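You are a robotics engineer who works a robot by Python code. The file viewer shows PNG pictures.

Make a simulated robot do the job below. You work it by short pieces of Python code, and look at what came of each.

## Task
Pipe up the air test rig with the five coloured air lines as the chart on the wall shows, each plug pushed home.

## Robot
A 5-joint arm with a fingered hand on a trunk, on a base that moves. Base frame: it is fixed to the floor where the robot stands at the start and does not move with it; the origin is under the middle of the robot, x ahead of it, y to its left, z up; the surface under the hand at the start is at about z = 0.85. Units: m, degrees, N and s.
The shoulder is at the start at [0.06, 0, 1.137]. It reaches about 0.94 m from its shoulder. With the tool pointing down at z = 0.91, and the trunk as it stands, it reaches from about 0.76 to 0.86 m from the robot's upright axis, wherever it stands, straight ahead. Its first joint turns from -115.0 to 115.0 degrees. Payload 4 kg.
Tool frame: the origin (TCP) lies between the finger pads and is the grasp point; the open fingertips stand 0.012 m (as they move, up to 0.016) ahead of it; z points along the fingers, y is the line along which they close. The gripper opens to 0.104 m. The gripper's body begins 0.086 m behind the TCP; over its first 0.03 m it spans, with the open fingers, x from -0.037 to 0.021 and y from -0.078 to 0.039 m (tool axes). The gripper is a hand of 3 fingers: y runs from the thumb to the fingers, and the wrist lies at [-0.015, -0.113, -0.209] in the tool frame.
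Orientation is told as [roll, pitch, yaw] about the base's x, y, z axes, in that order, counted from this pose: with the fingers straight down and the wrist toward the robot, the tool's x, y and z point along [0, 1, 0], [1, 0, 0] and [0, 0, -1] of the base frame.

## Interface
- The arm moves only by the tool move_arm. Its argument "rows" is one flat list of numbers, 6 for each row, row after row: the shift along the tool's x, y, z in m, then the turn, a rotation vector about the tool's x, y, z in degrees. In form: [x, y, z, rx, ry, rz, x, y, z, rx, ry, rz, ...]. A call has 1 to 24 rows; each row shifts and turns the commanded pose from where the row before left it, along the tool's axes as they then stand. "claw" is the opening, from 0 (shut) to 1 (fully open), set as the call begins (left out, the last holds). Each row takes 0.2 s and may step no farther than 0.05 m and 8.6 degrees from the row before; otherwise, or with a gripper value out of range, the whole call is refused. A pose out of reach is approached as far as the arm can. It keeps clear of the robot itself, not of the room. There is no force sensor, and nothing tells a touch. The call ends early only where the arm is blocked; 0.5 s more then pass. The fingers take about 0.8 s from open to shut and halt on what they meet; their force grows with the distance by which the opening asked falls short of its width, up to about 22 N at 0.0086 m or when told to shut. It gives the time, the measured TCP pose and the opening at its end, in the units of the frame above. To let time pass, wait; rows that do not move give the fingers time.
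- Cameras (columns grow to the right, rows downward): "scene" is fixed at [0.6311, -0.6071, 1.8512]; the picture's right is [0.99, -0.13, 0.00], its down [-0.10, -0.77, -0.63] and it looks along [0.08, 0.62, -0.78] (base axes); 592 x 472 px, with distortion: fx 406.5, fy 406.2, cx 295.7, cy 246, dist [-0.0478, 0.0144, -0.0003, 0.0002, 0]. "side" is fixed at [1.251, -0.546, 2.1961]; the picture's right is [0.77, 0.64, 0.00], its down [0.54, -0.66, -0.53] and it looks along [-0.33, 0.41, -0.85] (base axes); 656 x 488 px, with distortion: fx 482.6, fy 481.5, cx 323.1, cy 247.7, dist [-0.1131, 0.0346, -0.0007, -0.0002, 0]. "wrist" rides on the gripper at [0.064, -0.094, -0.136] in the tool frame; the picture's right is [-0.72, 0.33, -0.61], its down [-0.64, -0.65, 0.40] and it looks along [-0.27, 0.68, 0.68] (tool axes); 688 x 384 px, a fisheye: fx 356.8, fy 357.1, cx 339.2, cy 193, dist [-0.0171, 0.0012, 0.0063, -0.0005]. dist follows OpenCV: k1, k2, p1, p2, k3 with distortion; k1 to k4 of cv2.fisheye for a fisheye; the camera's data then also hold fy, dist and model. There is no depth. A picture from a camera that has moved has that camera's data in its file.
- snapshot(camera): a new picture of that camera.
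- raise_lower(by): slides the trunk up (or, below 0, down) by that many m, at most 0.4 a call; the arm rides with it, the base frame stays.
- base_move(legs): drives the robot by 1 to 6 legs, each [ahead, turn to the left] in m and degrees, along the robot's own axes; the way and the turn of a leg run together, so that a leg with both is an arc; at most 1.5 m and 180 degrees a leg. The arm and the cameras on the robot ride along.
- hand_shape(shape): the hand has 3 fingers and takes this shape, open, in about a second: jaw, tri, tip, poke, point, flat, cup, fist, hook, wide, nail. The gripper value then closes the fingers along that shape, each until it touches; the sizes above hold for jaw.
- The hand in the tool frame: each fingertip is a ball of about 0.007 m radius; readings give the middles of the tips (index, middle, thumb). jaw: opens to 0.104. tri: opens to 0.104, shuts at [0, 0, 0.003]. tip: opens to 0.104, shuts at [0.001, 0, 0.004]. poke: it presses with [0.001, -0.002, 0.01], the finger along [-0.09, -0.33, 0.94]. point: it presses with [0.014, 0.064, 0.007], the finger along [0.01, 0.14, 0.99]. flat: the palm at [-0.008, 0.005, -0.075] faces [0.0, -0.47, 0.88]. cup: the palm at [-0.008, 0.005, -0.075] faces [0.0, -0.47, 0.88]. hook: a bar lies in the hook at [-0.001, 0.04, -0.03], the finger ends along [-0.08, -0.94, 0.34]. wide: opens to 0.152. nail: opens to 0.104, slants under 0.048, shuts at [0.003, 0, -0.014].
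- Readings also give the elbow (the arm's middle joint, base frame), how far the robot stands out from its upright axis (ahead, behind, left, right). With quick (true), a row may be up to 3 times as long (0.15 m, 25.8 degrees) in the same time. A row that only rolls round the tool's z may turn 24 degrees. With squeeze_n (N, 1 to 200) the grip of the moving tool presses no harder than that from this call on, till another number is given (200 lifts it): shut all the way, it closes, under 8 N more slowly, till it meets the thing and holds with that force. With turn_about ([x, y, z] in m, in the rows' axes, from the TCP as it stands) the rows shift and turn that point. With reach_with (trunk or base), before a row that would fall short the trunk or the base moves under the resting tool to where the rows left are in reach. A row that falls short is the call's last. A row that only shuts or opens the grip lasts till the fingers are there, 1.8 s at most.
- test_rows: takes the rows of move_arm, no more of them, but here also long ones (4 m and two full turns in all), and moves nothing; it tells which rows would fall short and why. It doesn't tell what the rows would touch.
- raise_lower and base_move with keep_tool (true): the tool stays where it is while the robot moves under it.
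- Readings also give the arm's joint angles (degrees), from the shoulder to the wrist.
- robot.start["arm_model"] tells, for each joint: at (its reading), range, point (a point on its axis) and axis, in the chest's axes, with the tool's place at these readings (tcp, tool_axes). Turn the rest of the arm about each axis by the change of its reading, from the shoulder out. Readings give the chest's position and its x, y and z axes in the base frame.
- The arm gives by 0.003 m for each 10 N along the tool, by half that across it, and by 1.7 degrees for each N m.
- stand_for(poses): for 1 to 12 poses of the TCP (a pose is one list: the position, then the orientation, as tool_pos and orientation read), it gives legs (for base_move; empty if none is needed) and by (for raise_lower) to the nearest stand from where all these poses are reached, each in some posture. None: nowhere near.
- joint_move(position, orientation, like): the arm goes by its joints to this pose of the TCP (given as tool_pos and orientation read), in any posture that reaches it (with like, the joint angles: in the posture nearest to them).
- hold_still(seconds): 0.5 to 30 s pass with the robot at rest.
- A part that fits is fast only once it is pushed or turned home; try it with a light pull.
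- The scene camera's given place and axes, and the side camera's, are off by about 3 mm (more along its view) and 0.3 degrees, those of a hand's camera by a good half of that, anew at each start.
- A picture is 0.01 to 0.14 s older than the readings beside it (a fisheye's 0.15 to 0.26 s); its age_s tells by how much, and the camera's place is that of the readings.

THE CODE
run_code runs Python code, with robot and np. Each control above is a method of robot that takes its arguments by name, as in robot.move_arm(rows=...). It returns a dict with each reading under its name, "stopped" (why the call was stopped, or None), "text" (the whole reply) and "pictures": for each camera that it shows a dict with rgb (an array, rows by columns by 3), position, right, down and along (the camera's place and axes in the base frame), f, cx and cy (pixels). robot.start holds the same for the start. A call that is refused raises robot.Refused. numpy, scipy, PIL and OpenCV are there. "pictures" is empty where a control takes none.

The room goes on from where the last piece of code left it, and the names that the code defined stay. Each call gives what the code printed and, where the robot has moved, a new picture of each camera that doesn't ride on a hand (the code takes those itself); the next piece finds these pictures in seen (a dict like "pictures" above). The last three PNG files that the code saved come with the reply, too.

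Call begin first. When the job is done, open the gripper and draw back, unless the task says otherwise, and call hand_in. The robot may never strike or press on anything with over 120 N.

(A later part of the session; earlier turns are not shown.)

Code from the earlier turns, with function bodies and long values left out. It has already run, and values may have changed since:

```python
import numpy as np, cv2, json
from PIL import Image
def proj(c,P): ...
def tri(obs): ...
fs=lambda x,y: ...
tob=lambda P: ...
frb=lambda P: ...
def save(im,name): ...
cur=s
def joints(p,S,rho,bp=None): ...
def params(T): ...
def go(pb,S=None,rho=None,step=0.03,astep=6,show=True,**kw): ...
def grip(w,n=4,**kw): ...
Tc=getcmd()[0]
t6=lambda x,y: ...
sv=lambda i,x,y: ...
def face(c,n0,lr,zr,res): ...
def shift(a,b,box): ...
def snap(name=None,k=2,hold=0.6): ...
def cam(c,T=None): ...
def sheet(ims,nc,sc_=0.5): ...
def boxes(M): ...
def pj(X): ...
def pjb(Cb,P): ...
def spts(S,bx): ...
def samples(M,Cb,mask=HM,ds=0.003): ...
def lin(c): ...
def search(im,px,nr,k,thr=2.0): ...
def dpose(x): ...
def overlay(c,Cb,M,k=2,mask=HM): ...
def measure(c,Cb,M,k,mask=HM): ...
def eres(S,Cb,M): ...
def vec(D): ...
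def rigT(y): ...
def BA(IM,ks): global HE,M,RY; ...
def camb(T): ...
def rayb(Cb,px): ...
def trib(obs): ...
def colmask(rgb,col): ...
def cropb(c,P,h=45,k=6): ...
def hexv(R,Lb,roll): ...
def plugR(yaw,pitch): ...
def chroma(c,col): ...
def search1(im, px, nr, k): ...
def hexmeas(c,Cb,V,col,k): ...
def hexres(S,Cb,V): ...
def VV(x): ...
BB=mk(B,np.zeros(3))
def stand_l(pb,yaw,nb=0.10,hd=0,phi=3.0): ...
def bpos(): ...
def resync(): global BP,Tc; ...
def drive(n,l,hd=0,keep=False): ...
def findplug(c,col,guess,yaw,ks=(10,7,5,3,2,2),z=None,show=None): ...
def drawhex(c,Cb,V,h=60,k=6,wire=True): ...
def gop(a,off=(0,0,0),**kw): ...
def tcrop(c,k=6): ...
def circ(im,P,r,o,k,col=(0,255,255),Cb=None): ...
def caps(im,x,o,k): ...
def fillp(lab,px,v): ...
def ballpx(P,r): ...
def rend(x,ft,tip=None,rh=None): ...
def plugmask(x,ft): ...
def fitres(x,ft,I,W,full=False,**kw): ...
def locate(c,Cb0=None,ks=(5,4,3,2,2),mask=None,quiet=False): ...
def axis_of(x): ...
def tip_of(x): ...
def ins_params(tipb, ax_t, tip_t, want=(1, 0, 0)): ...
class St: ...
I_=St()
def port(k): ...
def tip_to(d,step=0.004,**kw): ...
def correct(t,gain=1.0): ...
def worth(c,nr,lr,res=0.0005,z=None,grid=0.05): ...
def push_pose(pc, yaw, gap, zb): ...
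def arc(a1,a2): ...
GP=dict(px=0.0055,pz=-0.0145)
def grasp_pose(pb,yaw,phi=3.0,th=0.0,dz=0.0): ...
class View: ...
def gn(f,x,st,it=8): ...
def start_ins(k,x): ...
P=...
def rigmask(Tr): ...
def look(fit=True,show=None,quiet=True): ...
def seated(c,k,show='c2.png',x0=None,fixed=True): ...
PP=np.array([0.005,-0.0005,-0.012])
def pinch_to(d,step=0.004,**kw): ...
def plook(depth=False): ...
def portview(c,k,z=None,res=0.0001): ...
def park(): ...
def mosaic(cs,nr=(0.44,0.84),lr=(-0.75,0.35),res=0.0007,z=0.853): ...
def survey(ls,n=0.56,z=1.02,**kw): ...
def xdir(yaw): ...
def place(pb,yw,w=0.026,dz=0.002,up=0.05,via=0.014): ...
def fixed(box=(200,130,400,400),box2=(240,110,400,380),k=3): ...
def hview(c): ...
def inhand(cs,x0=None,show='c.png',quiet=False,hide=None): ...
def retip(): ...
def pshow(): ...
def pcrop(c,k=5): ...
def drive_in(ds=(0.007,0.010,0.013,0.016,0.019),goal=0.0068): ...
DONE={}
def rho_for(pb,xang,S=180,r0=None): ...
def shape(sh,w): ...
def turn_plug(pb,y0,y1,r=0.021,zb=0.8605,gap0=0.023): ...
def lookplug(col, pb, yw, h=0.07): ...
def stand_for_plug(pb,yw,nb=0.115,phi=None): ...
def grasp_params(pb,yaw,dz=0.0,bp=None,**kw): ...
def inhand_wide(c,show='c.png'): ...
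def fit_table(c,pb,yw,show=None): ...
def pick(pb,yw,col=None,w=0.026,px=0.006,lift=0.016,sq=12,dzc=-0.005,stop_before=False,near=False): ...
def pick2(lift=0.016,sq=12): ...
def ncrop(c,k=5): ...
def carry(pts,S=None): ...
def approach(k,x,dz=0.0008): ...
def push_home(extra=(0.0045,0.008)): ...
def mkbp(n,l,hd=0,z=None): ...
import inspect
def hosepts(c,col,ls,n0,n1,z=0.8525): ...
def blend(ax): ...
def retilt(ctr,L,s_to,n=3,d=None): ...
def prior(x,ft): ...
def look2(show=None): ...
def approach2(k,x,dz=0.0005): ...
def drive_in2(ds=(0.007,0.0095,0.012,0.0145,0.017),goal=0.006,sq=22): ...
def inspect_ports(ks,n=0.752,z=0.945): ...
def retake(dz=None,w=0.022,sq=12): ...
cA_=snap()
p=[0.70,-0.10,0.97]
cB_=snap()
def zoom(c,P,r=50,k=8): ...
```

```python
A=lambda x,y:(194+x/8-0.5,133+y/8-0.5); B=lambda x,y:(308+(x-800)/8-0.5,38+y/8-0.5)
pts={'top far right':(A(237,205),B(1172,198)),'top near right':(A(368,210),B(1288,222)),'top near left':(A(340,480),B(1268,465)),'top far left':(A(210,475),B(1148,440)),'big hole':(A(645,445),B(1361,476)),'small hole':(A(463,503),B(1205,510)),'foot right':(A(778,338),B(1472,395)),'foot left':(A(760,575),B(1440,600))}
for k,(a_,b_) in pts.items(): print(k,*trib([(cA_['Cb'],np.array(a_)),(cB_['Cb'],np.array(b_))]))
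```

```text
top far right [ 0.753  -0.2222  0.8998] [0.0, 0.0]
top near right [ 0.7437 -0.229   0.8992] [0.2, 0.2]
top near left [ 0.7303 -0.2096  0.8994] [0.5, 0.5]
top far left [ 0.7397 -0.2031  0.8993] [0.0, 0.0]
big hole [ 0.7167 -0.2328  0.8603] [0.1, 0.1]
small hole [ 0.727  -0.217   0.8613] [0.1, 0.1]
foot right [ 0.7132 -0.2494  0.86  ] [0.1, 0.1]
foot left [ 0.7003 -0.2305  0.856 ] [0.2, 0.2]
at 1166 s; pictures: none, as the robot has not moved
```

```python
grip(0.008,squeeze_n=200)
sa=robot.snapshot(camera='scene')['pictures']['scene']; sb=robot.snapshot(camera='side')['pictures']['side']
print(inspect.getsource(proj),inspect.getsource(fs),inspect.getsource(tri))
def zf(cm,P,r=25,k=14,marks=()):
    u=proj(cm,frb(np.array(P,float))); u=np.ravel(u); x0,y0=int(u[0]-r),int(u[1]-r); im=Image.fromarray(cm['rgb']).crop((x0,y0,x0+2*r,y0+2*r)).resize((2*r*k,2*r*k),Image.BICUBIC); im=np.clip(np.array(im)*2.0,0,255).astype(np.uint8)
    for m,colr in marks:
        v=np.ravel(proj(cm,frb(np.array(m,float)))); cv2.circle(im,(int((v[0]-x0+.5)*k),int((v[1]-y0+.5)*k)),4,colr,-1)
    return im
P=tob(Tc[:3,3]); mk_=[(P+[0,-d,0],(255,255,0)) for d in np.arange(0,0.101,0.02)]+[(P+[0,-d,0.02],(0,255,255)) for d in np.arange(0,0.101,0.02)]
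save(np.hstack([zf(sa,P+[0,-0.03,0.02],marks=mk_),zf(sb,P+[0,-0.03,0.02],marks=mk_)]),'c.png')
```

```text
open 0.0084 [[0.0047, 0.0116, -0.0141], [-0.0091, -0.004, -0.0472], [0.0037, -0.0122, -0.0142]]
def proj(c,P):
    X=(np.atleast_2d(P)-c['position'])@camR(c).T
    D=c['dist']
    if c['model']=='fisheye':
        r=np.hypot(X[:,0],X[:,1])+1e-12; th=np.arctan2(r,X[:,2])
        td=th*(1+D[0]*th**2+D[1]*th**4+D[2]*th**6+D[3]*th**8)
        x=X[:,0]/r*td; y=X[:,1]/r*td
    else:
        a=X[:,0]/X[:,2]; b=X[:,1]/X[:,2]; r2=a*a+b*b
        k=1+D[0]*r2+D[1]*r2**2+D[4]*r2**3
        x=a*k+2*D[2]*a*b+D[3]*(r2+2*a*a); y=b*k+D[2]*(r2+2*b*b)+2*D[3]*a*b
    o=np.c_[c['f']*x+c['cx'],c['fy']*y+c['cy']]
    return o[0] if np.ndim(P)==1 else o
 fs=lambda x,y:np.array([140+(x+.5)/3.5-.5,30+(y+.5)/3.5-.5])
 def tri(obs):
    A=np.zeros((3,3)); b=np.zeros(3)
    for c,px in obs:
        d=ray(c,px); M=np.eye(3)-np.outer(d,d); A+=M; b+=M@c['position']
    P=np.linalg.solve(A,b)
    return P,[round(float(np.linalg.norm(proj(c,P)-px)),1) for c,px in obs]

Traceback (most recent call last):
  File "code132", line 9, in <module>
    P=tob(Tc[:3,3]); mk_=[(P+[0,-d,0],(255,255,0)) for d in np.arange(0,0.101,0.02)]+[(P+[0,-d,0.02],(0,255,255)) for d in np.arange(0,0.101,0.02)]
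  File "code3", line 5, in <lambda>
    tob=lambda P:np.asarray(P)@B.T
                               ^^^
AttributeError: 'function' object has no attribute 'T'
at 1168 s; pictures: scene, side
```

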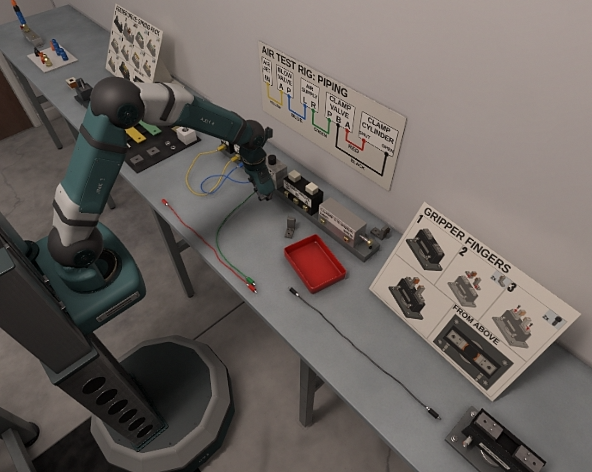

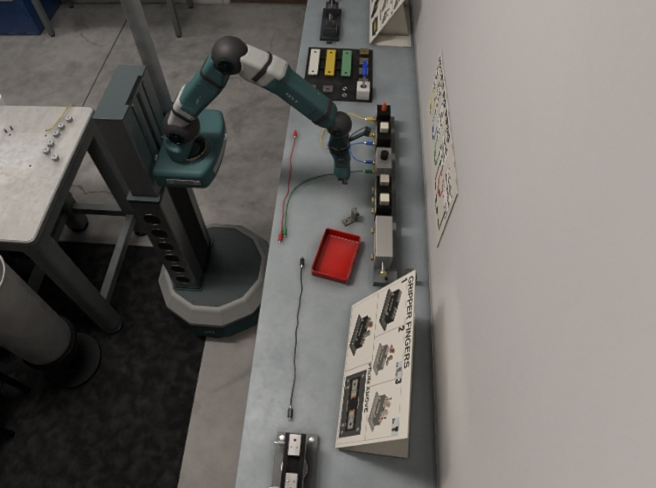

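```python
B=BB[:3,:3].copy(); print(B, tob(cur['tool_pos']), BB[:3,3])
import dis,types,builtins
def gl(co):
    s={i.argval for i in dis.get_instructions(co) if i.opname in('LOAD_GLOBAL','LOAD_NAME')}
    for c_ in co.co_consts:
        if isinstance(c_,types.CodeType): s|=gl(c_)
    return s
use={}
for k_,v_ in list(globals().items()):
    fs_=[v_] if inspect.isfunction(v_) else ([f_ for f_ in vars(v_).values() if inspect.isfunction(f_)] if inspect.isclass(v_) else [])
    for f_ in fs_:
        if f_.__globals__ is globals():
            for n_ in gl(f_.__code__): use.setdefault(n_,[]).append(k_)
print({n_:u[:4] for n_,u in use.items() if n_ in globals() and not callable(globals()[n_]) and not inspect.ismodule(globals()[n_])}); print(use.get('A'))
P_=tob(Tc[:3,3]); mk_=[(P_+[0,-d,0],(255,255,0)) for d in np.arange(0,0.101,0.02)]+[(P_+[0,-d,0.02],(0,255,255)) for d in np.arange(0,0.101,0.02)]
save(np.hstack([zf(sa,P_+[0,-0.03,0.02],marks=mk_),zf(sb,P_+[0,-0.03,0.02],marks=mk_)]),'c.png')
```

```text
[[ 0.8151  0.5793  0.    ]
 [-0.5793  0.8151  0.    ]
 [ 0.      0.      1.    ]] [ 0.6994 -0.1024  0.971 ] [0. 0. 0.]
{'B': ['tob', 'frb', 'BA'], 'R0': ['ori2R', 'R2ori', 'Rof'], 'T00': ['fkc'], 'PT': ['fkc'], 'AX': ['fkc'], 'Q0': ['fkc'], 'JI': ['qof'], 'LOG': ['upd'], 'robot': ['probe', 'runT', 'snap', 'grip'], 'cur': ['getcmd', 'basepose', 'snap', 'bpos'], 'AT': ['Rof', 'params', 'stand_l', '_gp'], 'WT': ['pose', 'joints', 'params', 'stand_l'], 'BP': ['pose', 'joints', 'params', '_gp'], 'L2': ['joints'], 'L1': ['joints'], 'Tc': ['runT', 'go', 'snap', 'park'], 'QR': ['path'], 'TC0': ['snap', 'BA'], 'SN': ['snap'], 'TC': ['cam', 'toolpx', 'camb', 'findplug'], 'w0': ['toolpx', 'rayb'], 'TV': ['tile', 't6'], 'SV': ['sv'], 'PN': ['boxes', 'rigmask'], 'RG': ['camb', 'locate'],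 'FD': ['pj', 'rayb'], 'FK': ['pj'], 'M0': ['BA'], 'HE': ['BA'], 'MK': ['BA'], 'M': ['BA', 'locate', 'port', 'rigmask'], 'RY': ['BA'], 'Ss': ['f'], 'PV': ['f'], 'GP': ['grasp_pose', 'pick'], 'ZT': ['grasp_pose', 'lookplug'], 'Z': ['grasp_pose', 'push_pose'], 'BB': ['grasp_pose', 'stand_l', 'findplug', 'ins_params'], 'ZP': ['findplug', 'worth', 'fit_table'], 'LB': ['findplug', 'drawhex', 'caps', 'rend'], 'RH': ['findplug', 'caps', 'rend'], 'LT': ['drawhex', 'caps'], 'RT': ['caps'], 'SS': ['fillp', 'rend', 'plugmask', 'View'], 'X0': ['fillp'], 'Y0': ['fillp'], 'RO': ['ballpx', 'rend'], 'FO': ['rend', 'plugmask', 'push_pose', 'hview'], 'TIP': ['rend', 'tip_of'], 'BL': ['rend'], 'AA': ['rend', 'View'], 'WW': ['rend', 'plugmask'], 'gy': ['fitres'], 'gx': ['fitres'], 'GE': ['inhand', 'unp', 'seated', 'inhand_wide'], 'HM2': ['locate', 'mosaic'], 'I_': ['start_ins', 'tip_to', 'look', 'correct'], 'C': ['arc'], 'r_': ['arc'], 'GK': ['unp'], 'PP': ['pinch_to', 'plook'], 'G_': ['pick', 'pick2', 'retake'], 'DONE': ['push_home']}
None
at 1168 s; pictures: c.png
```

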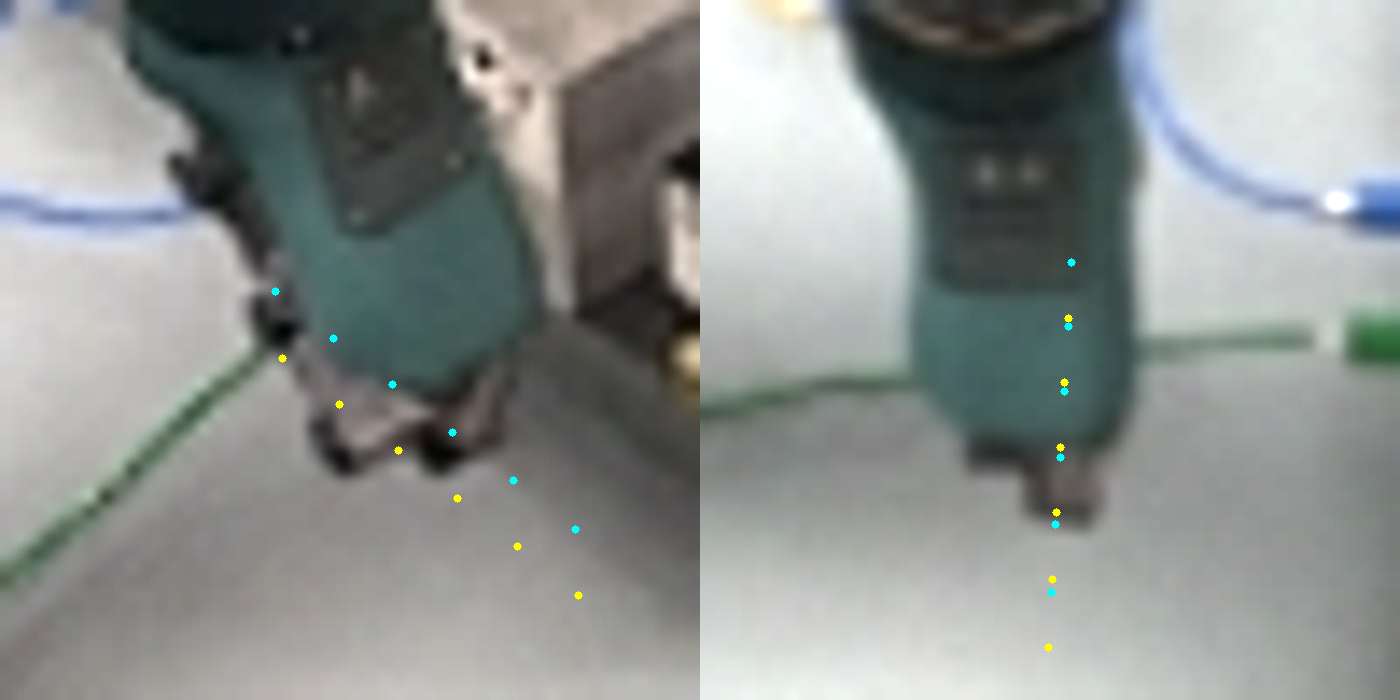

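```python
def reseat(k,d0=-0.020,dy=0.0,push=(0.003,0.006),first=True):
    if first:
        I_.k=k; I_.ax=np.array([0.992,0,0.125]); I_.ax/=np.linalg.norm(I_.ax); I_.off=np.zeros(3); I_.pics=[]
        grip(0.023,squeeze_n=200); a=ins_params(port(k)+[d0-0.004,0,0],I_.ax,PP); gop(a,[-0.01,0,0.06],show=False); gop(a,[0,0,0.02],step=0.012,show=False); gop(a,step=0.006,show=False); I_.d=d0-0.004
    t=plook(True); I_.off[1:]-=(t[1:]-[dy,0.0003])*0.8; I_.off[0]-=(t[0]-I_.d)*0.5; pinch_to(d0); t=plook()
    grip(0.0,n=5,squeeze_n=15); plook(True)
    for dd in push: pinch_to(d0+dd,0.002); plook(True)
    pinch_to(d0+0.002,0.003); grip(0.022,n=3); pinch_to(d0-0.012,0.004)
    c=snap(); locate(c,quiet=True); seated(c,k,show=None); DONE[k]=c; I_.pics.append(c)
    p,S,rho=params(Tc); go(tob(p)+[-0.004,0.0,0.025],S,rho,step=0.01,show=False); c2=snap(); locate(c2,quiet=True); seated(c2,k,show=None)
    save(np.hstack([portview(c,k),portview(c2,k)]),'c2.png'); pshow()
    go(tob(p)+[-0.025,0.0,0.08],S,rho,show=False)
reseat('R',dy=-0.0008)
```

```text
open 0.0231 [[0.0029, 0.0189, -0.0129], [-0.0091, -0.004, -0.0472], [0.0031, -0.0201, -0.0148]]
cmd -24.0 pinch-port [-24.5   1.1  -0.1] open 0.0231 ft [  2.9  18.9 -12.9   3.1 -20.1 -14.8]
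R depth [ 7.6 -0.2 -0. ] [-2.3 -2.1 29.1] [np.float64(7.7), np.float64(7.5), np.float64(7.6), np.float64(7.7)]
cmd -20.0 pinch-port [-20.4  -0.5   0.7] open 0.0231 ft [  2.9  18.9 -12.9   3.1 -20.1 -14.8]
open 0.0059 [[0.0091, 0.0084, -0.014], [-0.0087, -0.0037, -0.0576], [0.004, -0.0137, -0.0149]]
cmd -20.0 pinch-port [-22.   -1.3  -0.4] open 0.0056 ft [  6.9   8.9 -12.7   2.8 -13.3 -16.9]
R depth [ 8.2 -0.   0. ] [ -1.   -0.1 -14.6] [np.float64(8.2), np.float64(8.2), np.float64(8.2), np.float64(8.5)]
cmd -17.0 pinch-port [-19.5  -0.6   1.4] open 0.0057 ft [  3.1   9.  -13.1   2.9 -13.4 -15.4]
R depth [ 7.6 -0.2  0. ] [-3.9 -0.1 42.3] [np.float64(7.4), np.float64(7.6), np.float64(7.8), np.float64(7.6)]
cmd -14.0 pinch-port [-18.2  -0.8   0.9] open 0.006 ft [  3.1   9.  -13.1   2.9 -13.4 -15.4]
R depth [ 7.9 -0.2 -0. ] [-3.2  0.  43.3] [np.float64(8.0), np.float64(7.8), np.float64(7.8), np.float64(7.9)]
open 0.0227 [[0.0017, 0.0191, -0.0133], [-0.0089, -0.0044, -0.0482], [0.0031, -0.0189, -0.0144]]
R depth [ 7.7 -0.1  0. ] [ -2.   -1.4 -15.7] [np.float64(7.8), np.float64(7.8), np.float64(7.7), np.float64(7.7)]
R depth [ 7.3  0.2 -0. ] [-1.2 -0.9 44.2] [np.float64(7.2), np.float64(7.2), np.float64(7.3), np.float64(7.3)]
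at 1186 s; pictures: scene, side, c2.png, c.png
```

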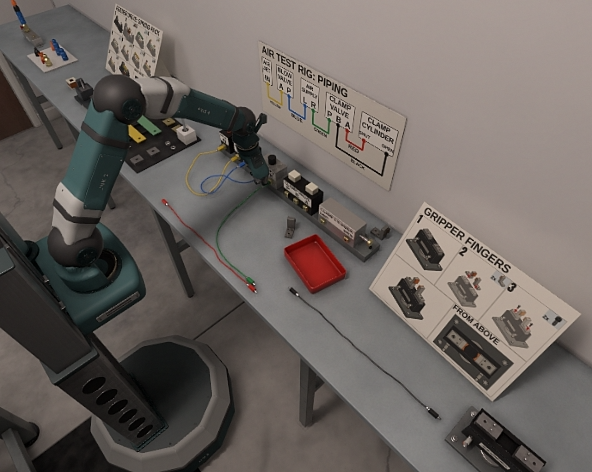

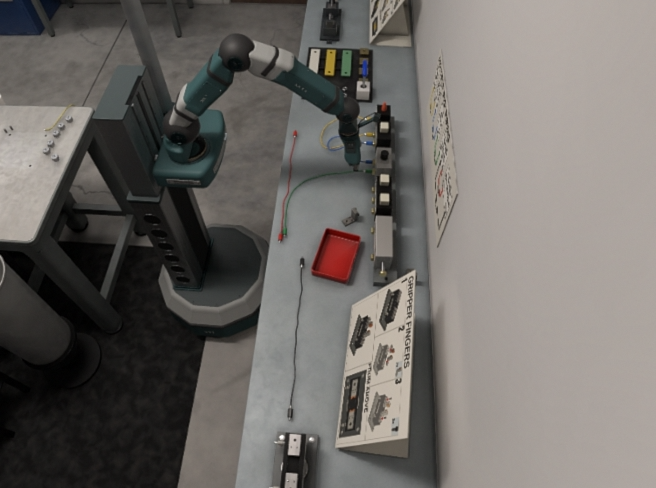

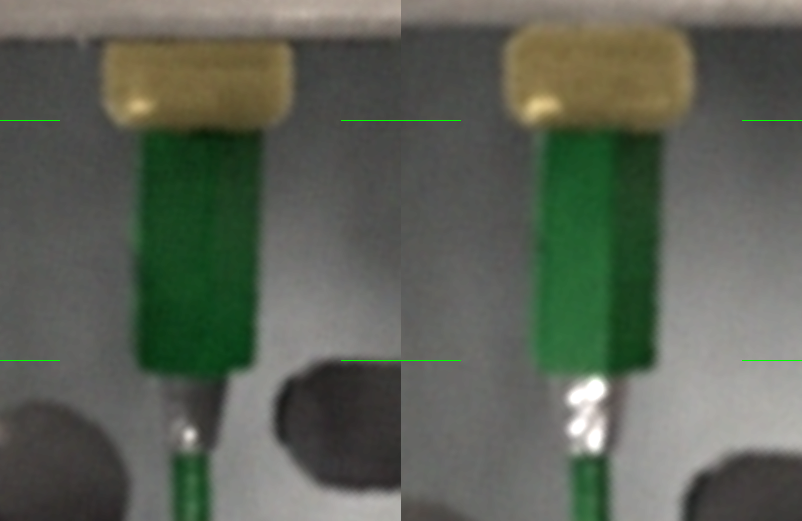

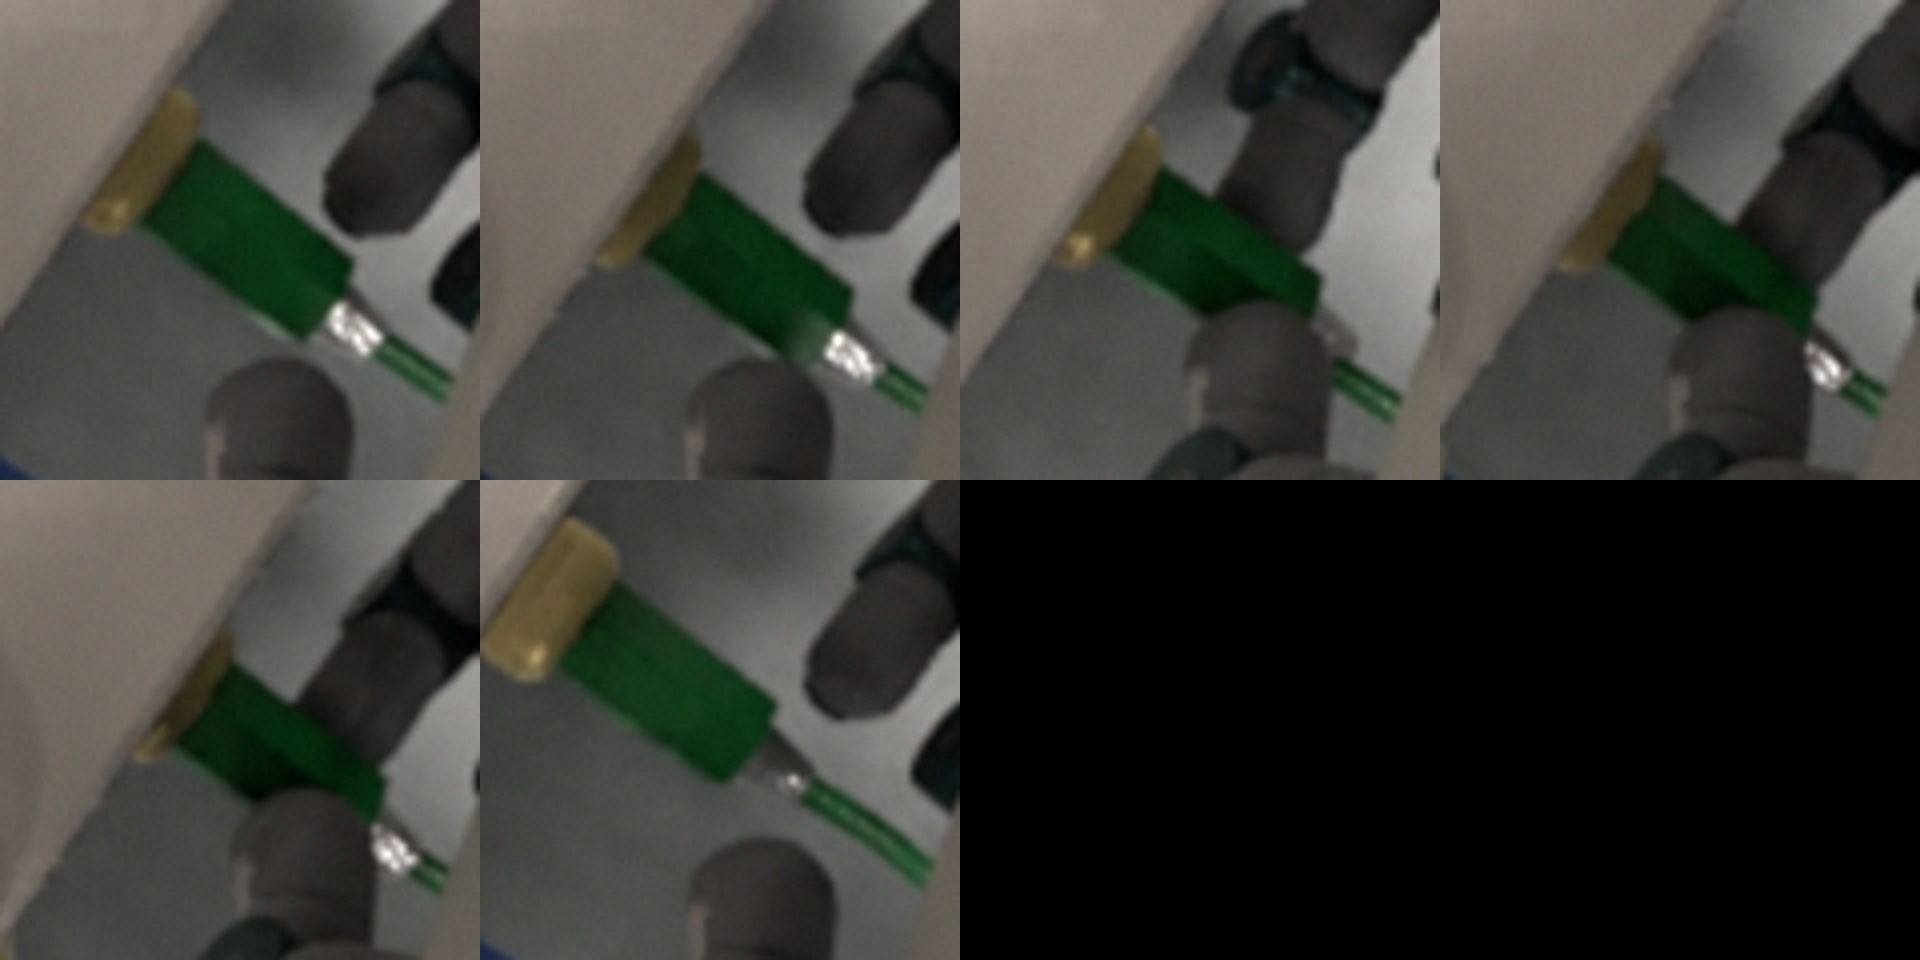

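```python
park(); drive(0.115,-0.285); b=bpos()
go([0.58,b[1],1.05],190,120,show=False); grip(0.019,squeeze_n=200)
pg=np.array([0.513,-0.288]); yg=-87; GP['px']=0.008; a,phi=grasp_params(pg,yg); print(phi,joints(*a))
gop(a,[0,0.0,0.09],show=False); gop(a,[0,0.016,0.03],show=False); c=snap('w.png')
pg,yg=findplug(c,'green',pg,yg); pg,yg,_=fit_table(c,pg,yg,'c2.png'); print(pg,yg); pr,yr=findplug(c,'red',np.array([0.501,-0.312]),-90)
```

```text
t 1201.1 tcp(b) [ 0.5542 -0.2841  1.1209] ori [-0.1, 22.1, 32.7] q [  2.3  -4.6 120.2  49.2  -0.2] open 0.0227 base(b) [ 0.1109 -0.2803] -0.7 chz 1.1371  
open 0.0179 [[0.0034, 0.0165, -0.0129], [-0.0091, -0.0041, -0.0483], [0.0032, -0.0174, -0.0155]]
hand yaw off by 6.5
-5.762332262541868 (array([ -2.6107,  44.1501, 109.5717,  63.6607, 170.4812]), np.float64(0.46095209527171366))
plug green [ 0.5124 -0.287 ] -87.0 res 0.3 78
[ 0.5131 -0.2871] -83.75338215186083
plug red [ 0.5003 -0.3105] -88.4 res 0.18 83
at 1213 s; pictures: scene, side, w.png, c2.png
```

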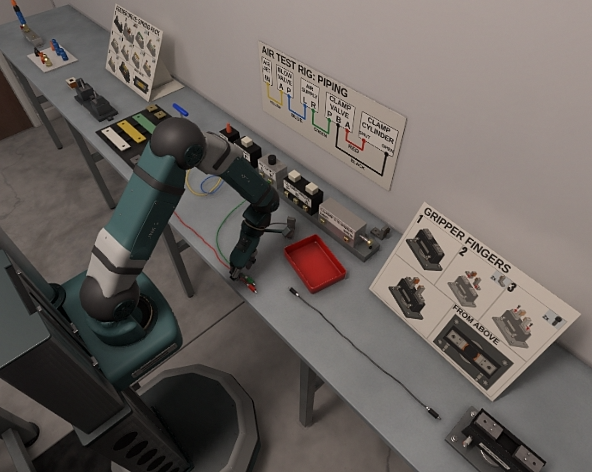

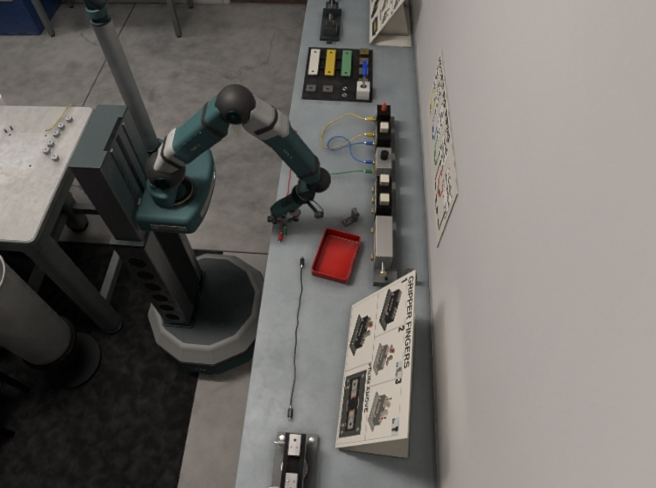

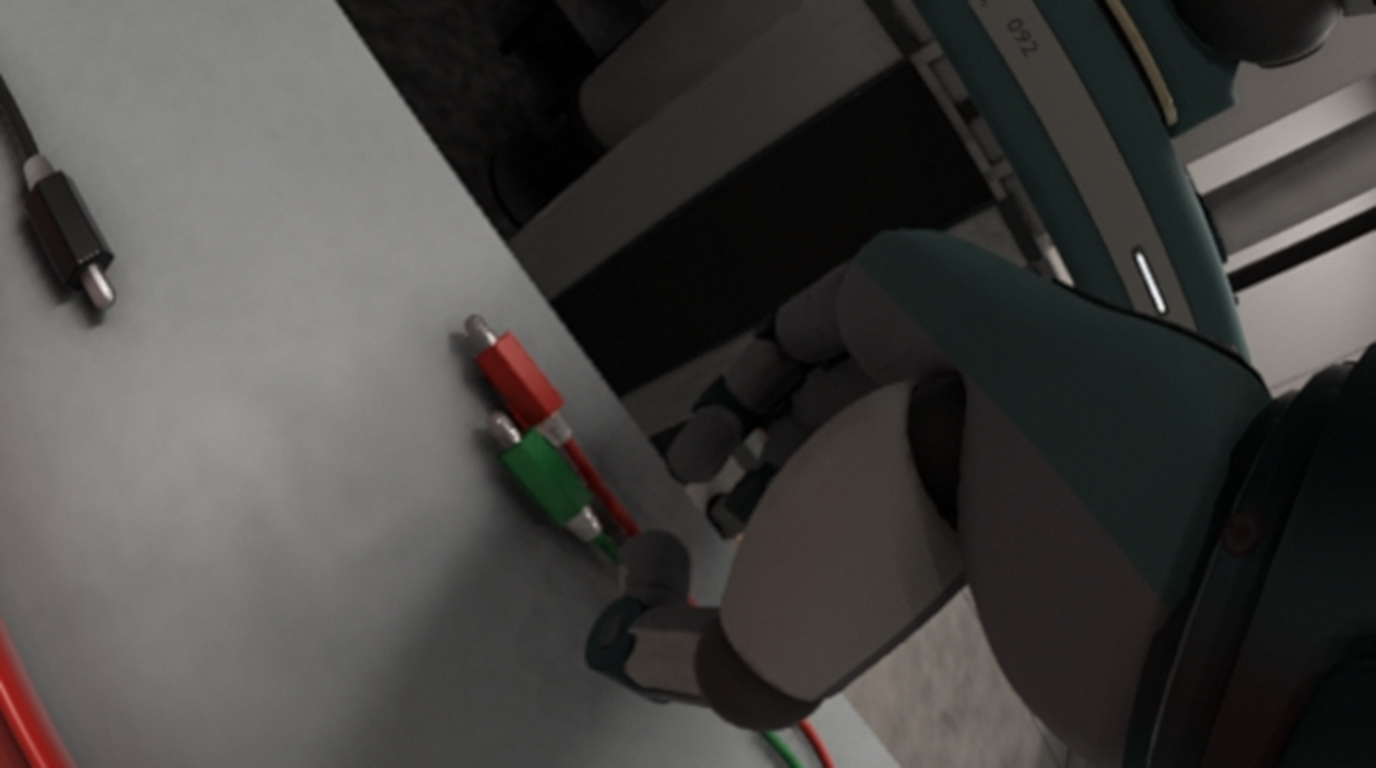

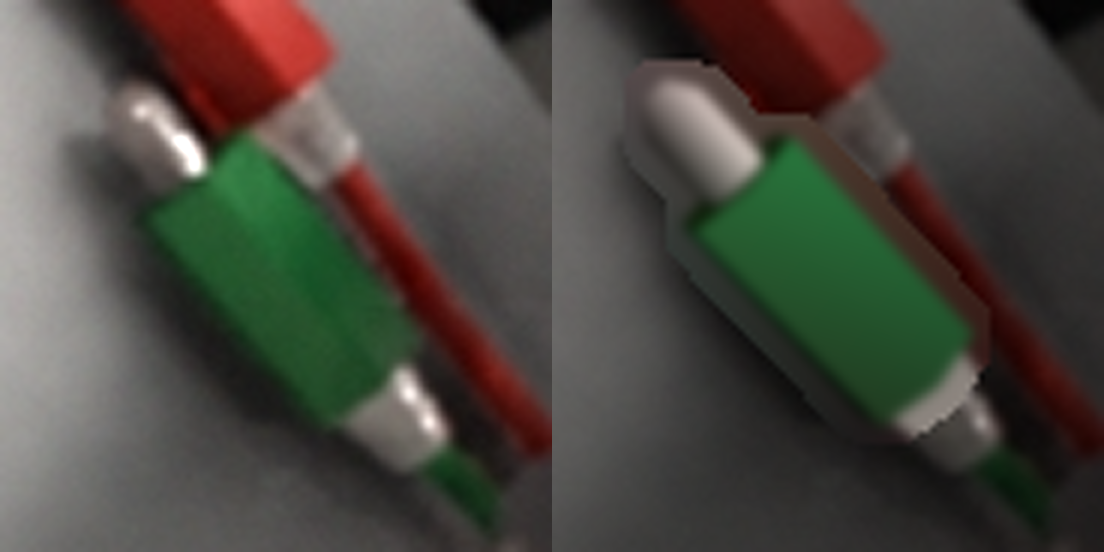

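```python
GP['px']=0.007; a,phi=grasp_params(pg,-85)
grip(0.016,squeeze_n=200)
gop(a,[0.001,0,0.022],show=False); gop(a,[0.001,0,0.012],step=0.005,show=False); c=snap(); off=tob(Tc[:3,3]-c['Tm'][:3,3]); print(off); ps=[c]
off[2]=0; off[0]+=0.001
gop(a,off+[0,0,0.0045],step=0.003,show=False); c=snap(); ps.append(c); print('ball',(BB@c['Tm']@np.c_[c['ft'],np.ones(3)].T)[:3,[0,2]].T)
save(sheet([ncrop(c) for c in ps],2,1.0),'c.png')
```

```text
hand yaw off by 4.5
open 0.0173 [[0.0028, 0.0151, -0.0131], [-0.0091, -0.0041, -0.0483], [0.0036, -0.0157, -0.0149]]
[-0.0011 -0.0022  0.0003]
ball [[ 0.5007 -0.2856  0.8642]
 [ 0.5307 -0.2811  0.8655]]
at 1218 s; pictures: scene, side, c.png
```

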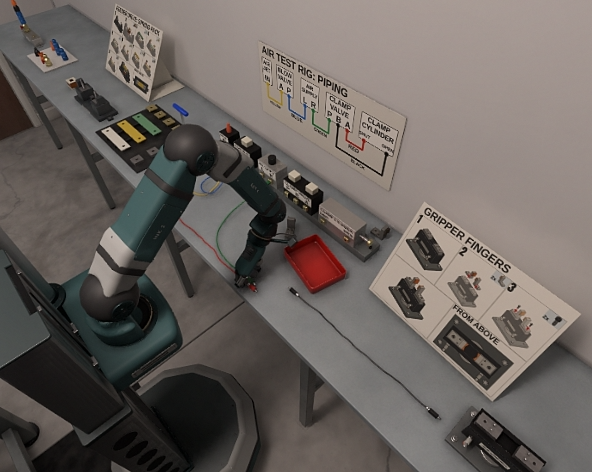

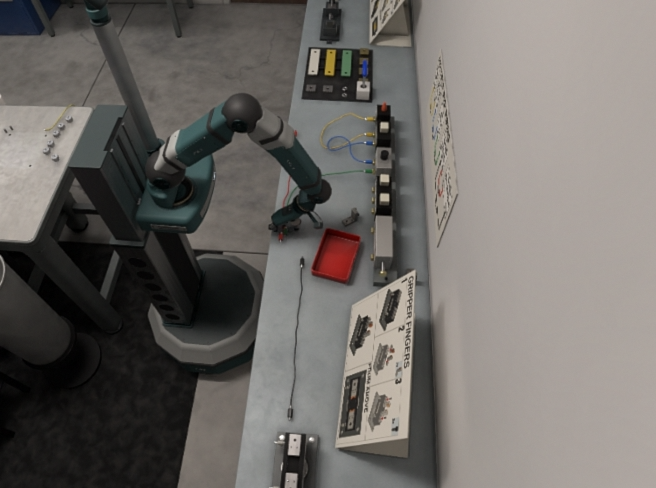

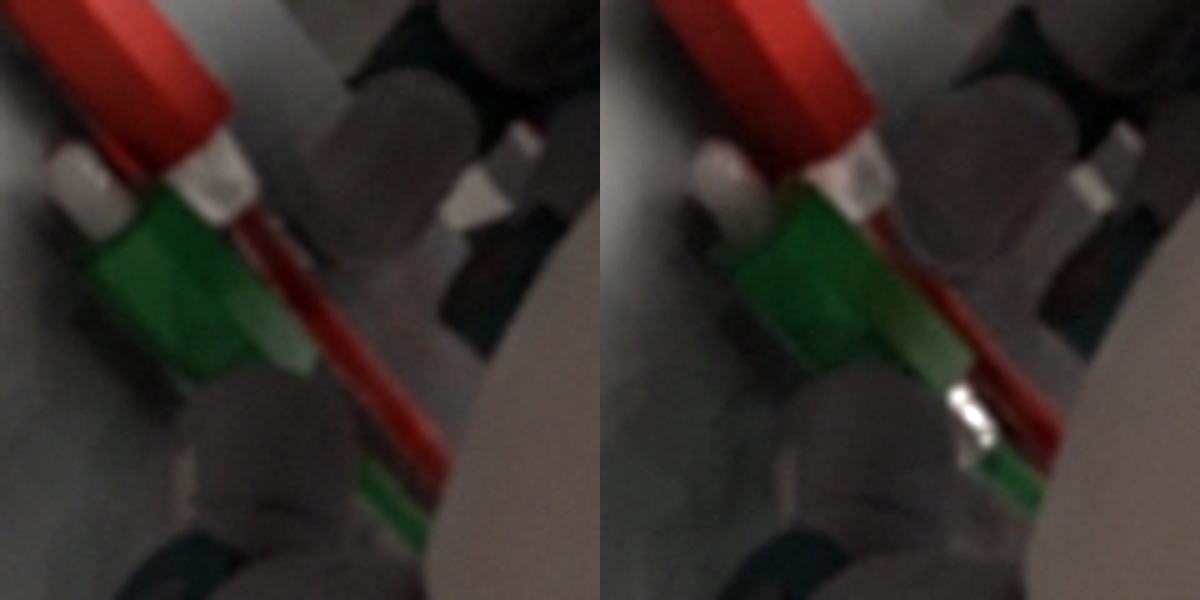

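```python
grip(0.0,n=6,squeeze_n=5); ps=[snap()]
gop(a,off+[0.004,0,0.011],step=0.003,show=False); ps.append(snap()); print(cur['opening'])
save(sheet([ncrop(c) for c in ps],2,1.0),'c.png')
```

```text
open 0.0076 [[0.0041, 0.0102, -0.012], [-0.0084, -0.0027, -0.0567], [0.0031, -0.014, -0.015]]
0.0071
at 1222 s; pictures: scene, side, c.png
```

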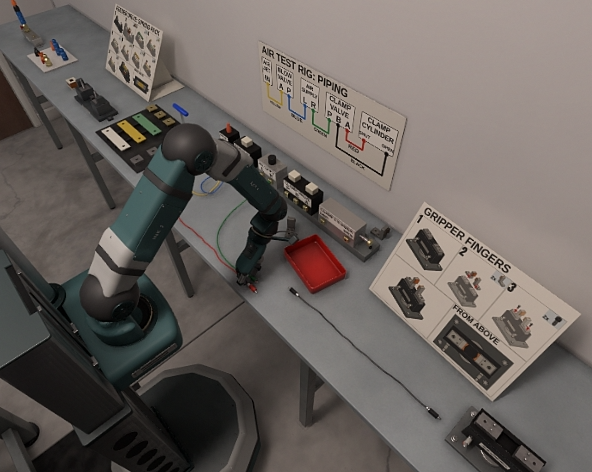

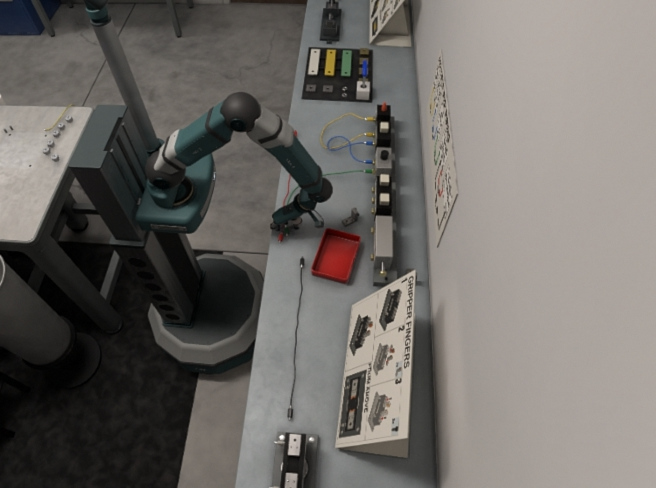

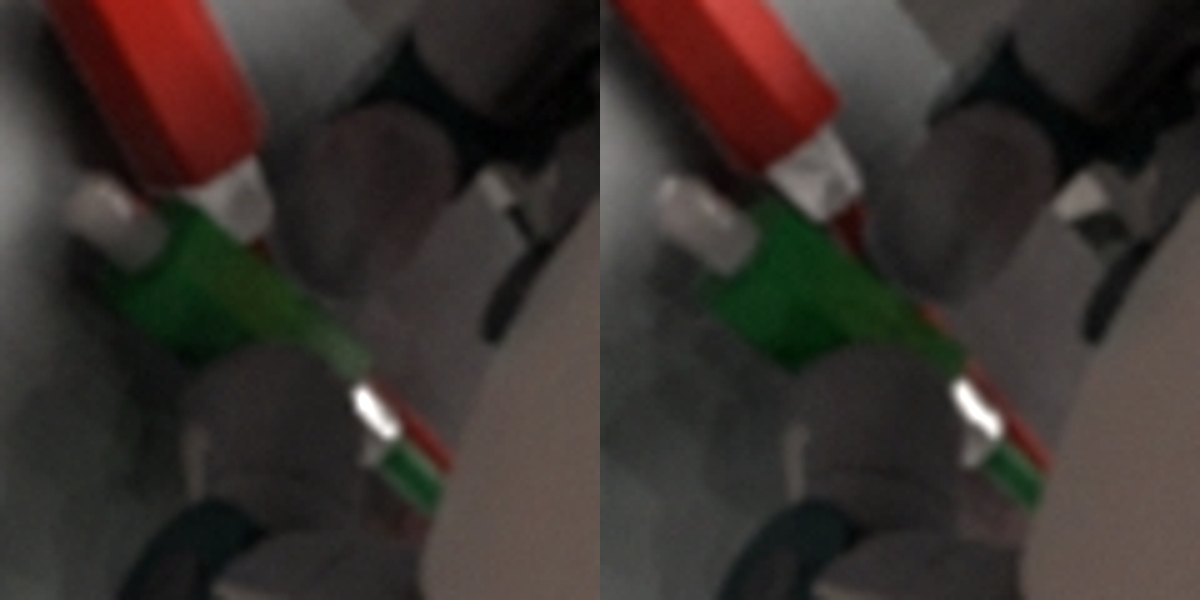

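```python
gop(a,off+[0.004,0,0.0055],step=0.003,show=False); grip(0.019,squeeze_n=200); gop(a,off+[0.004,0.004,0.022],step=0.005,show=False); c=snap('w.png')
pg,yg=findplug(c,'green',pg+[0.003,0],yg); pg,yg,_=fit_table(c,pg,yg,'c2.png'); print(pg,yg); pr,yr=findplug(c,'red',pr+[0.004,0],-90)
```

```text
open 0.0184 [[0.002, 0.0169, -0.0131], [-0.009, -0.004, -0.0486], [0.0028, -0.0186, -0.0152]]
plug green [ 0.5116 -0.2872] -77.8 res 0.34 68
[ 0.5124 -0.2891] -75.50748168066062
plug red [ 0.4974 -0.312 ] -93.8 res 0.37 82
at 1226 s; pictures: scene, side, w.png, c2.png
```

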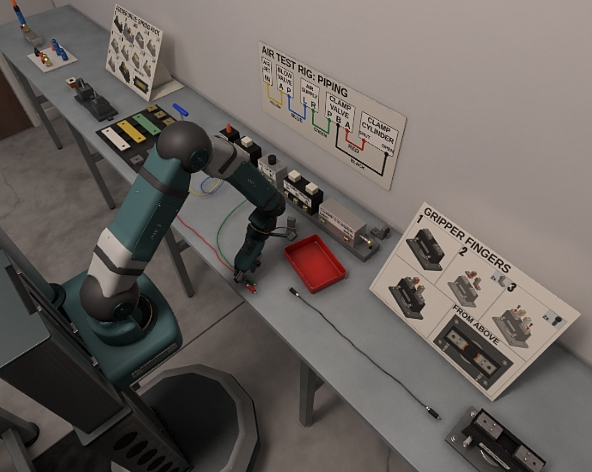

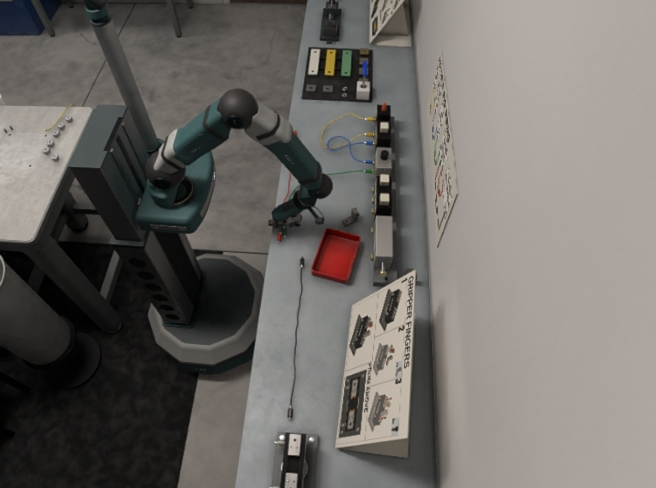

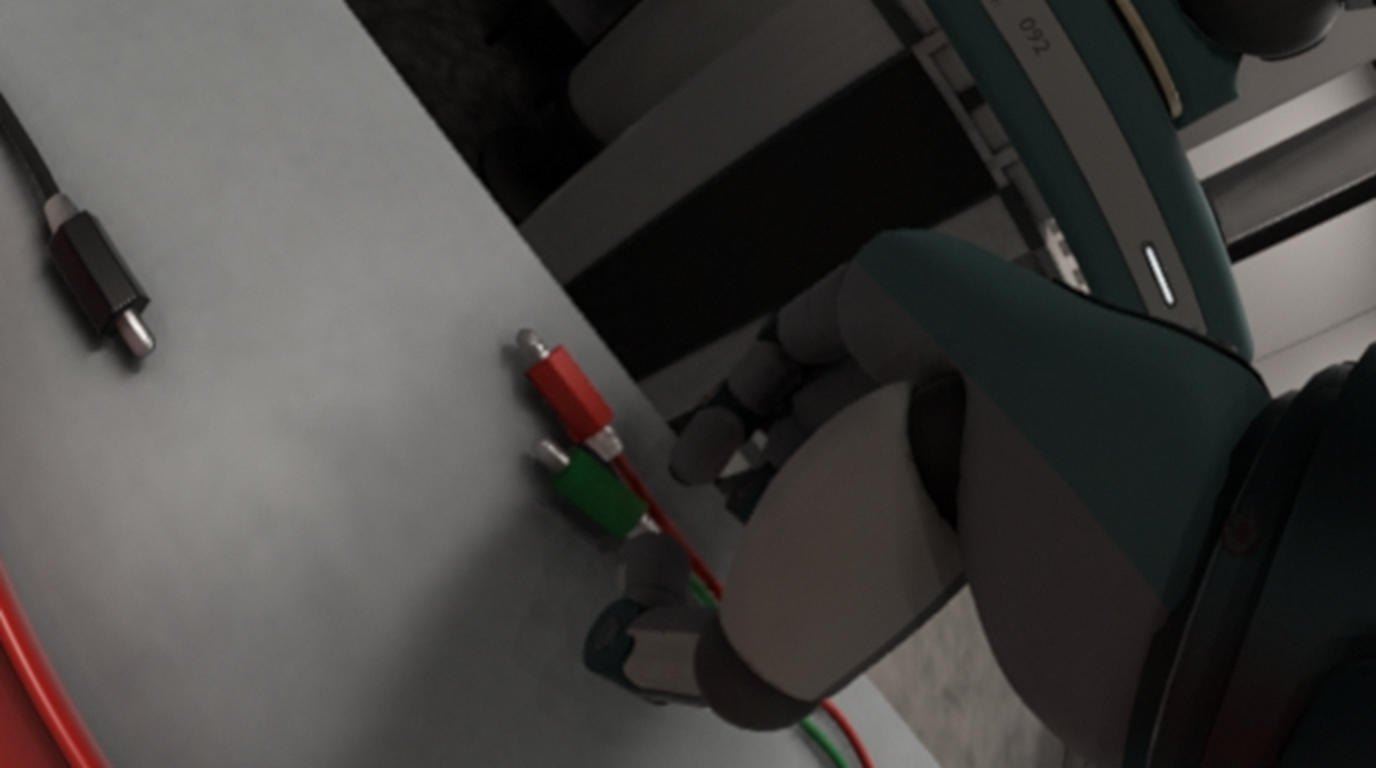

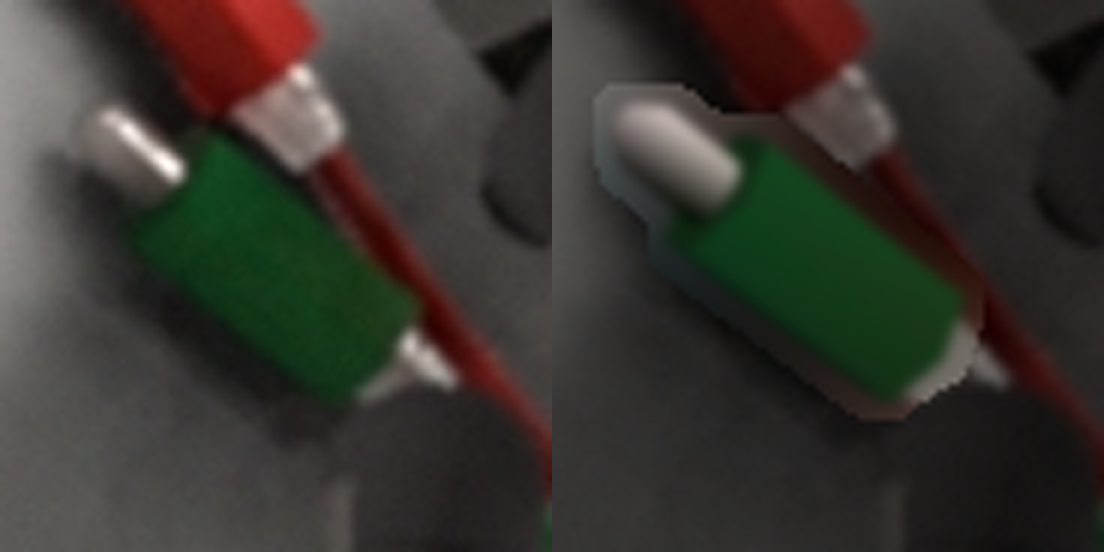

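```python
GP['px']=0.009; a,phi=grasp_params(pg,-80); print(phi)
gop(a,off+[0,0,0.015],step=0.005,show=False); gop(a,off+[0.001,0,0.0085],step=0.003,show=False); ps=[]
def st(dn,dz,dl=0):
    gop(a,off+[dn,dl,dz],step=0.002,show=False); c=snap(); ps.append(c); print(dn,dz,'ball',(BB@c['Tm']@np.c_[c['ft'],np.ones(3)].T)[:3,[0,2]].T.ravel())
st(0.002,0.0075); st(0.010,0.0065); st(0.016,0.0055)
save(sheet([ncrop(c) for c in ps],3,1.0),'c.png')
```

```text
-6.206281703975532
0.002 0.0075 ball [ 0.4978 -0.2846  0.8674  0.533  -0.2798  0.8694]
0.01 0.0065 ball [ 0.5071 -0.2852  0.8669  0.5423 -0.2805  0.8689]
0.016 0.0055 ball [ 0.5116 -0.2838  0.8644  0.5468 -0.279   0.8665]
at 1232 s; pictures: scene, side, c.png
```

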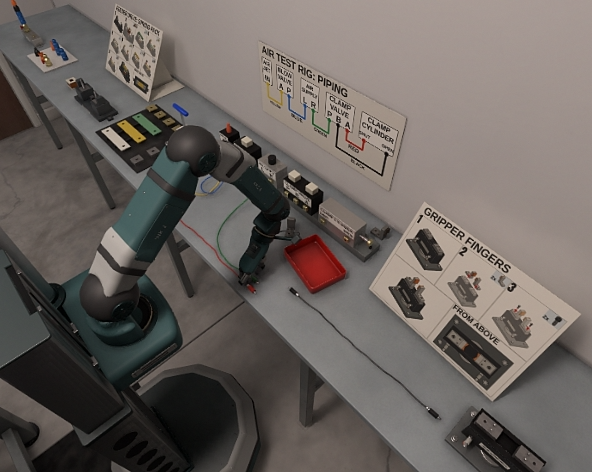

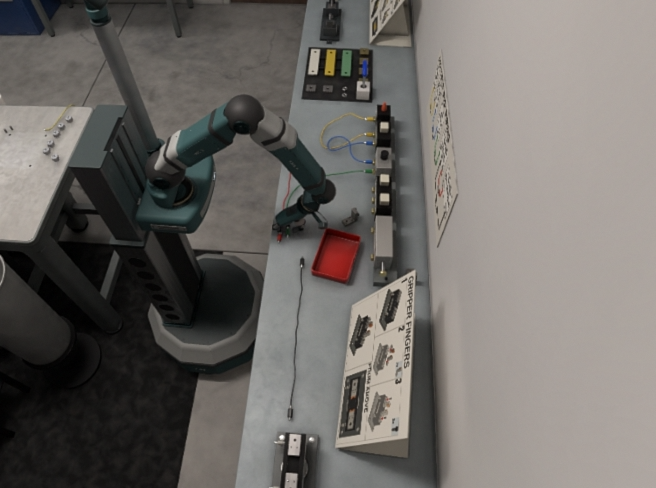

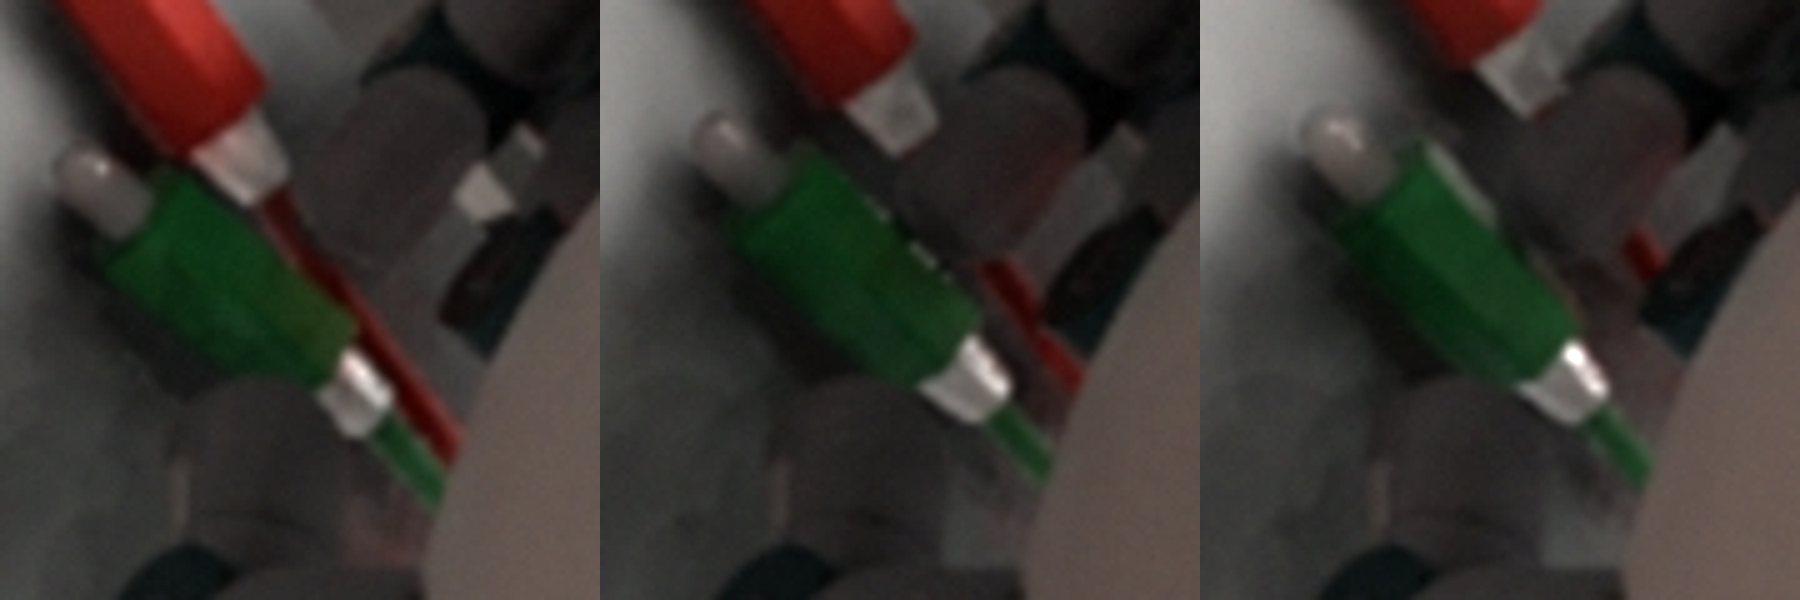

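```python
ps=[]; st(0.023,0.002,-0.001); st(0.034,0.0,-0.002); st(0.044,-0.0005,-0.002)
r=fit_table(ps[-1],np.array([0.553,-0.290]),-78); r=fit_table(ps[-1],r[0],r[1],'c2.png'); print(r)
save(sheet([ncrop(c) for c in ps],3,1.0),'c.png')
```

```text
0.023 0.002 ball [ 0.5195 -0.2878  0.8629  0.5546 -0.2818  0.8635]
0.034 0.0 ball [ 0.5293 -0.288   0.8587  0.5645 -0.2821  0.861 ]
0.044 -0.0005 ball [ 0.5399 -0.2883  0.8601  0.5751 -0.2824  0.8623]
(array([ 0.5506, -0.2843]), np.float64(-67.78852594025338), array([ 0.0016,  0.0058, -0.0081]))
at 1239 s; pictures: scene, side, c2.png, c.png
```

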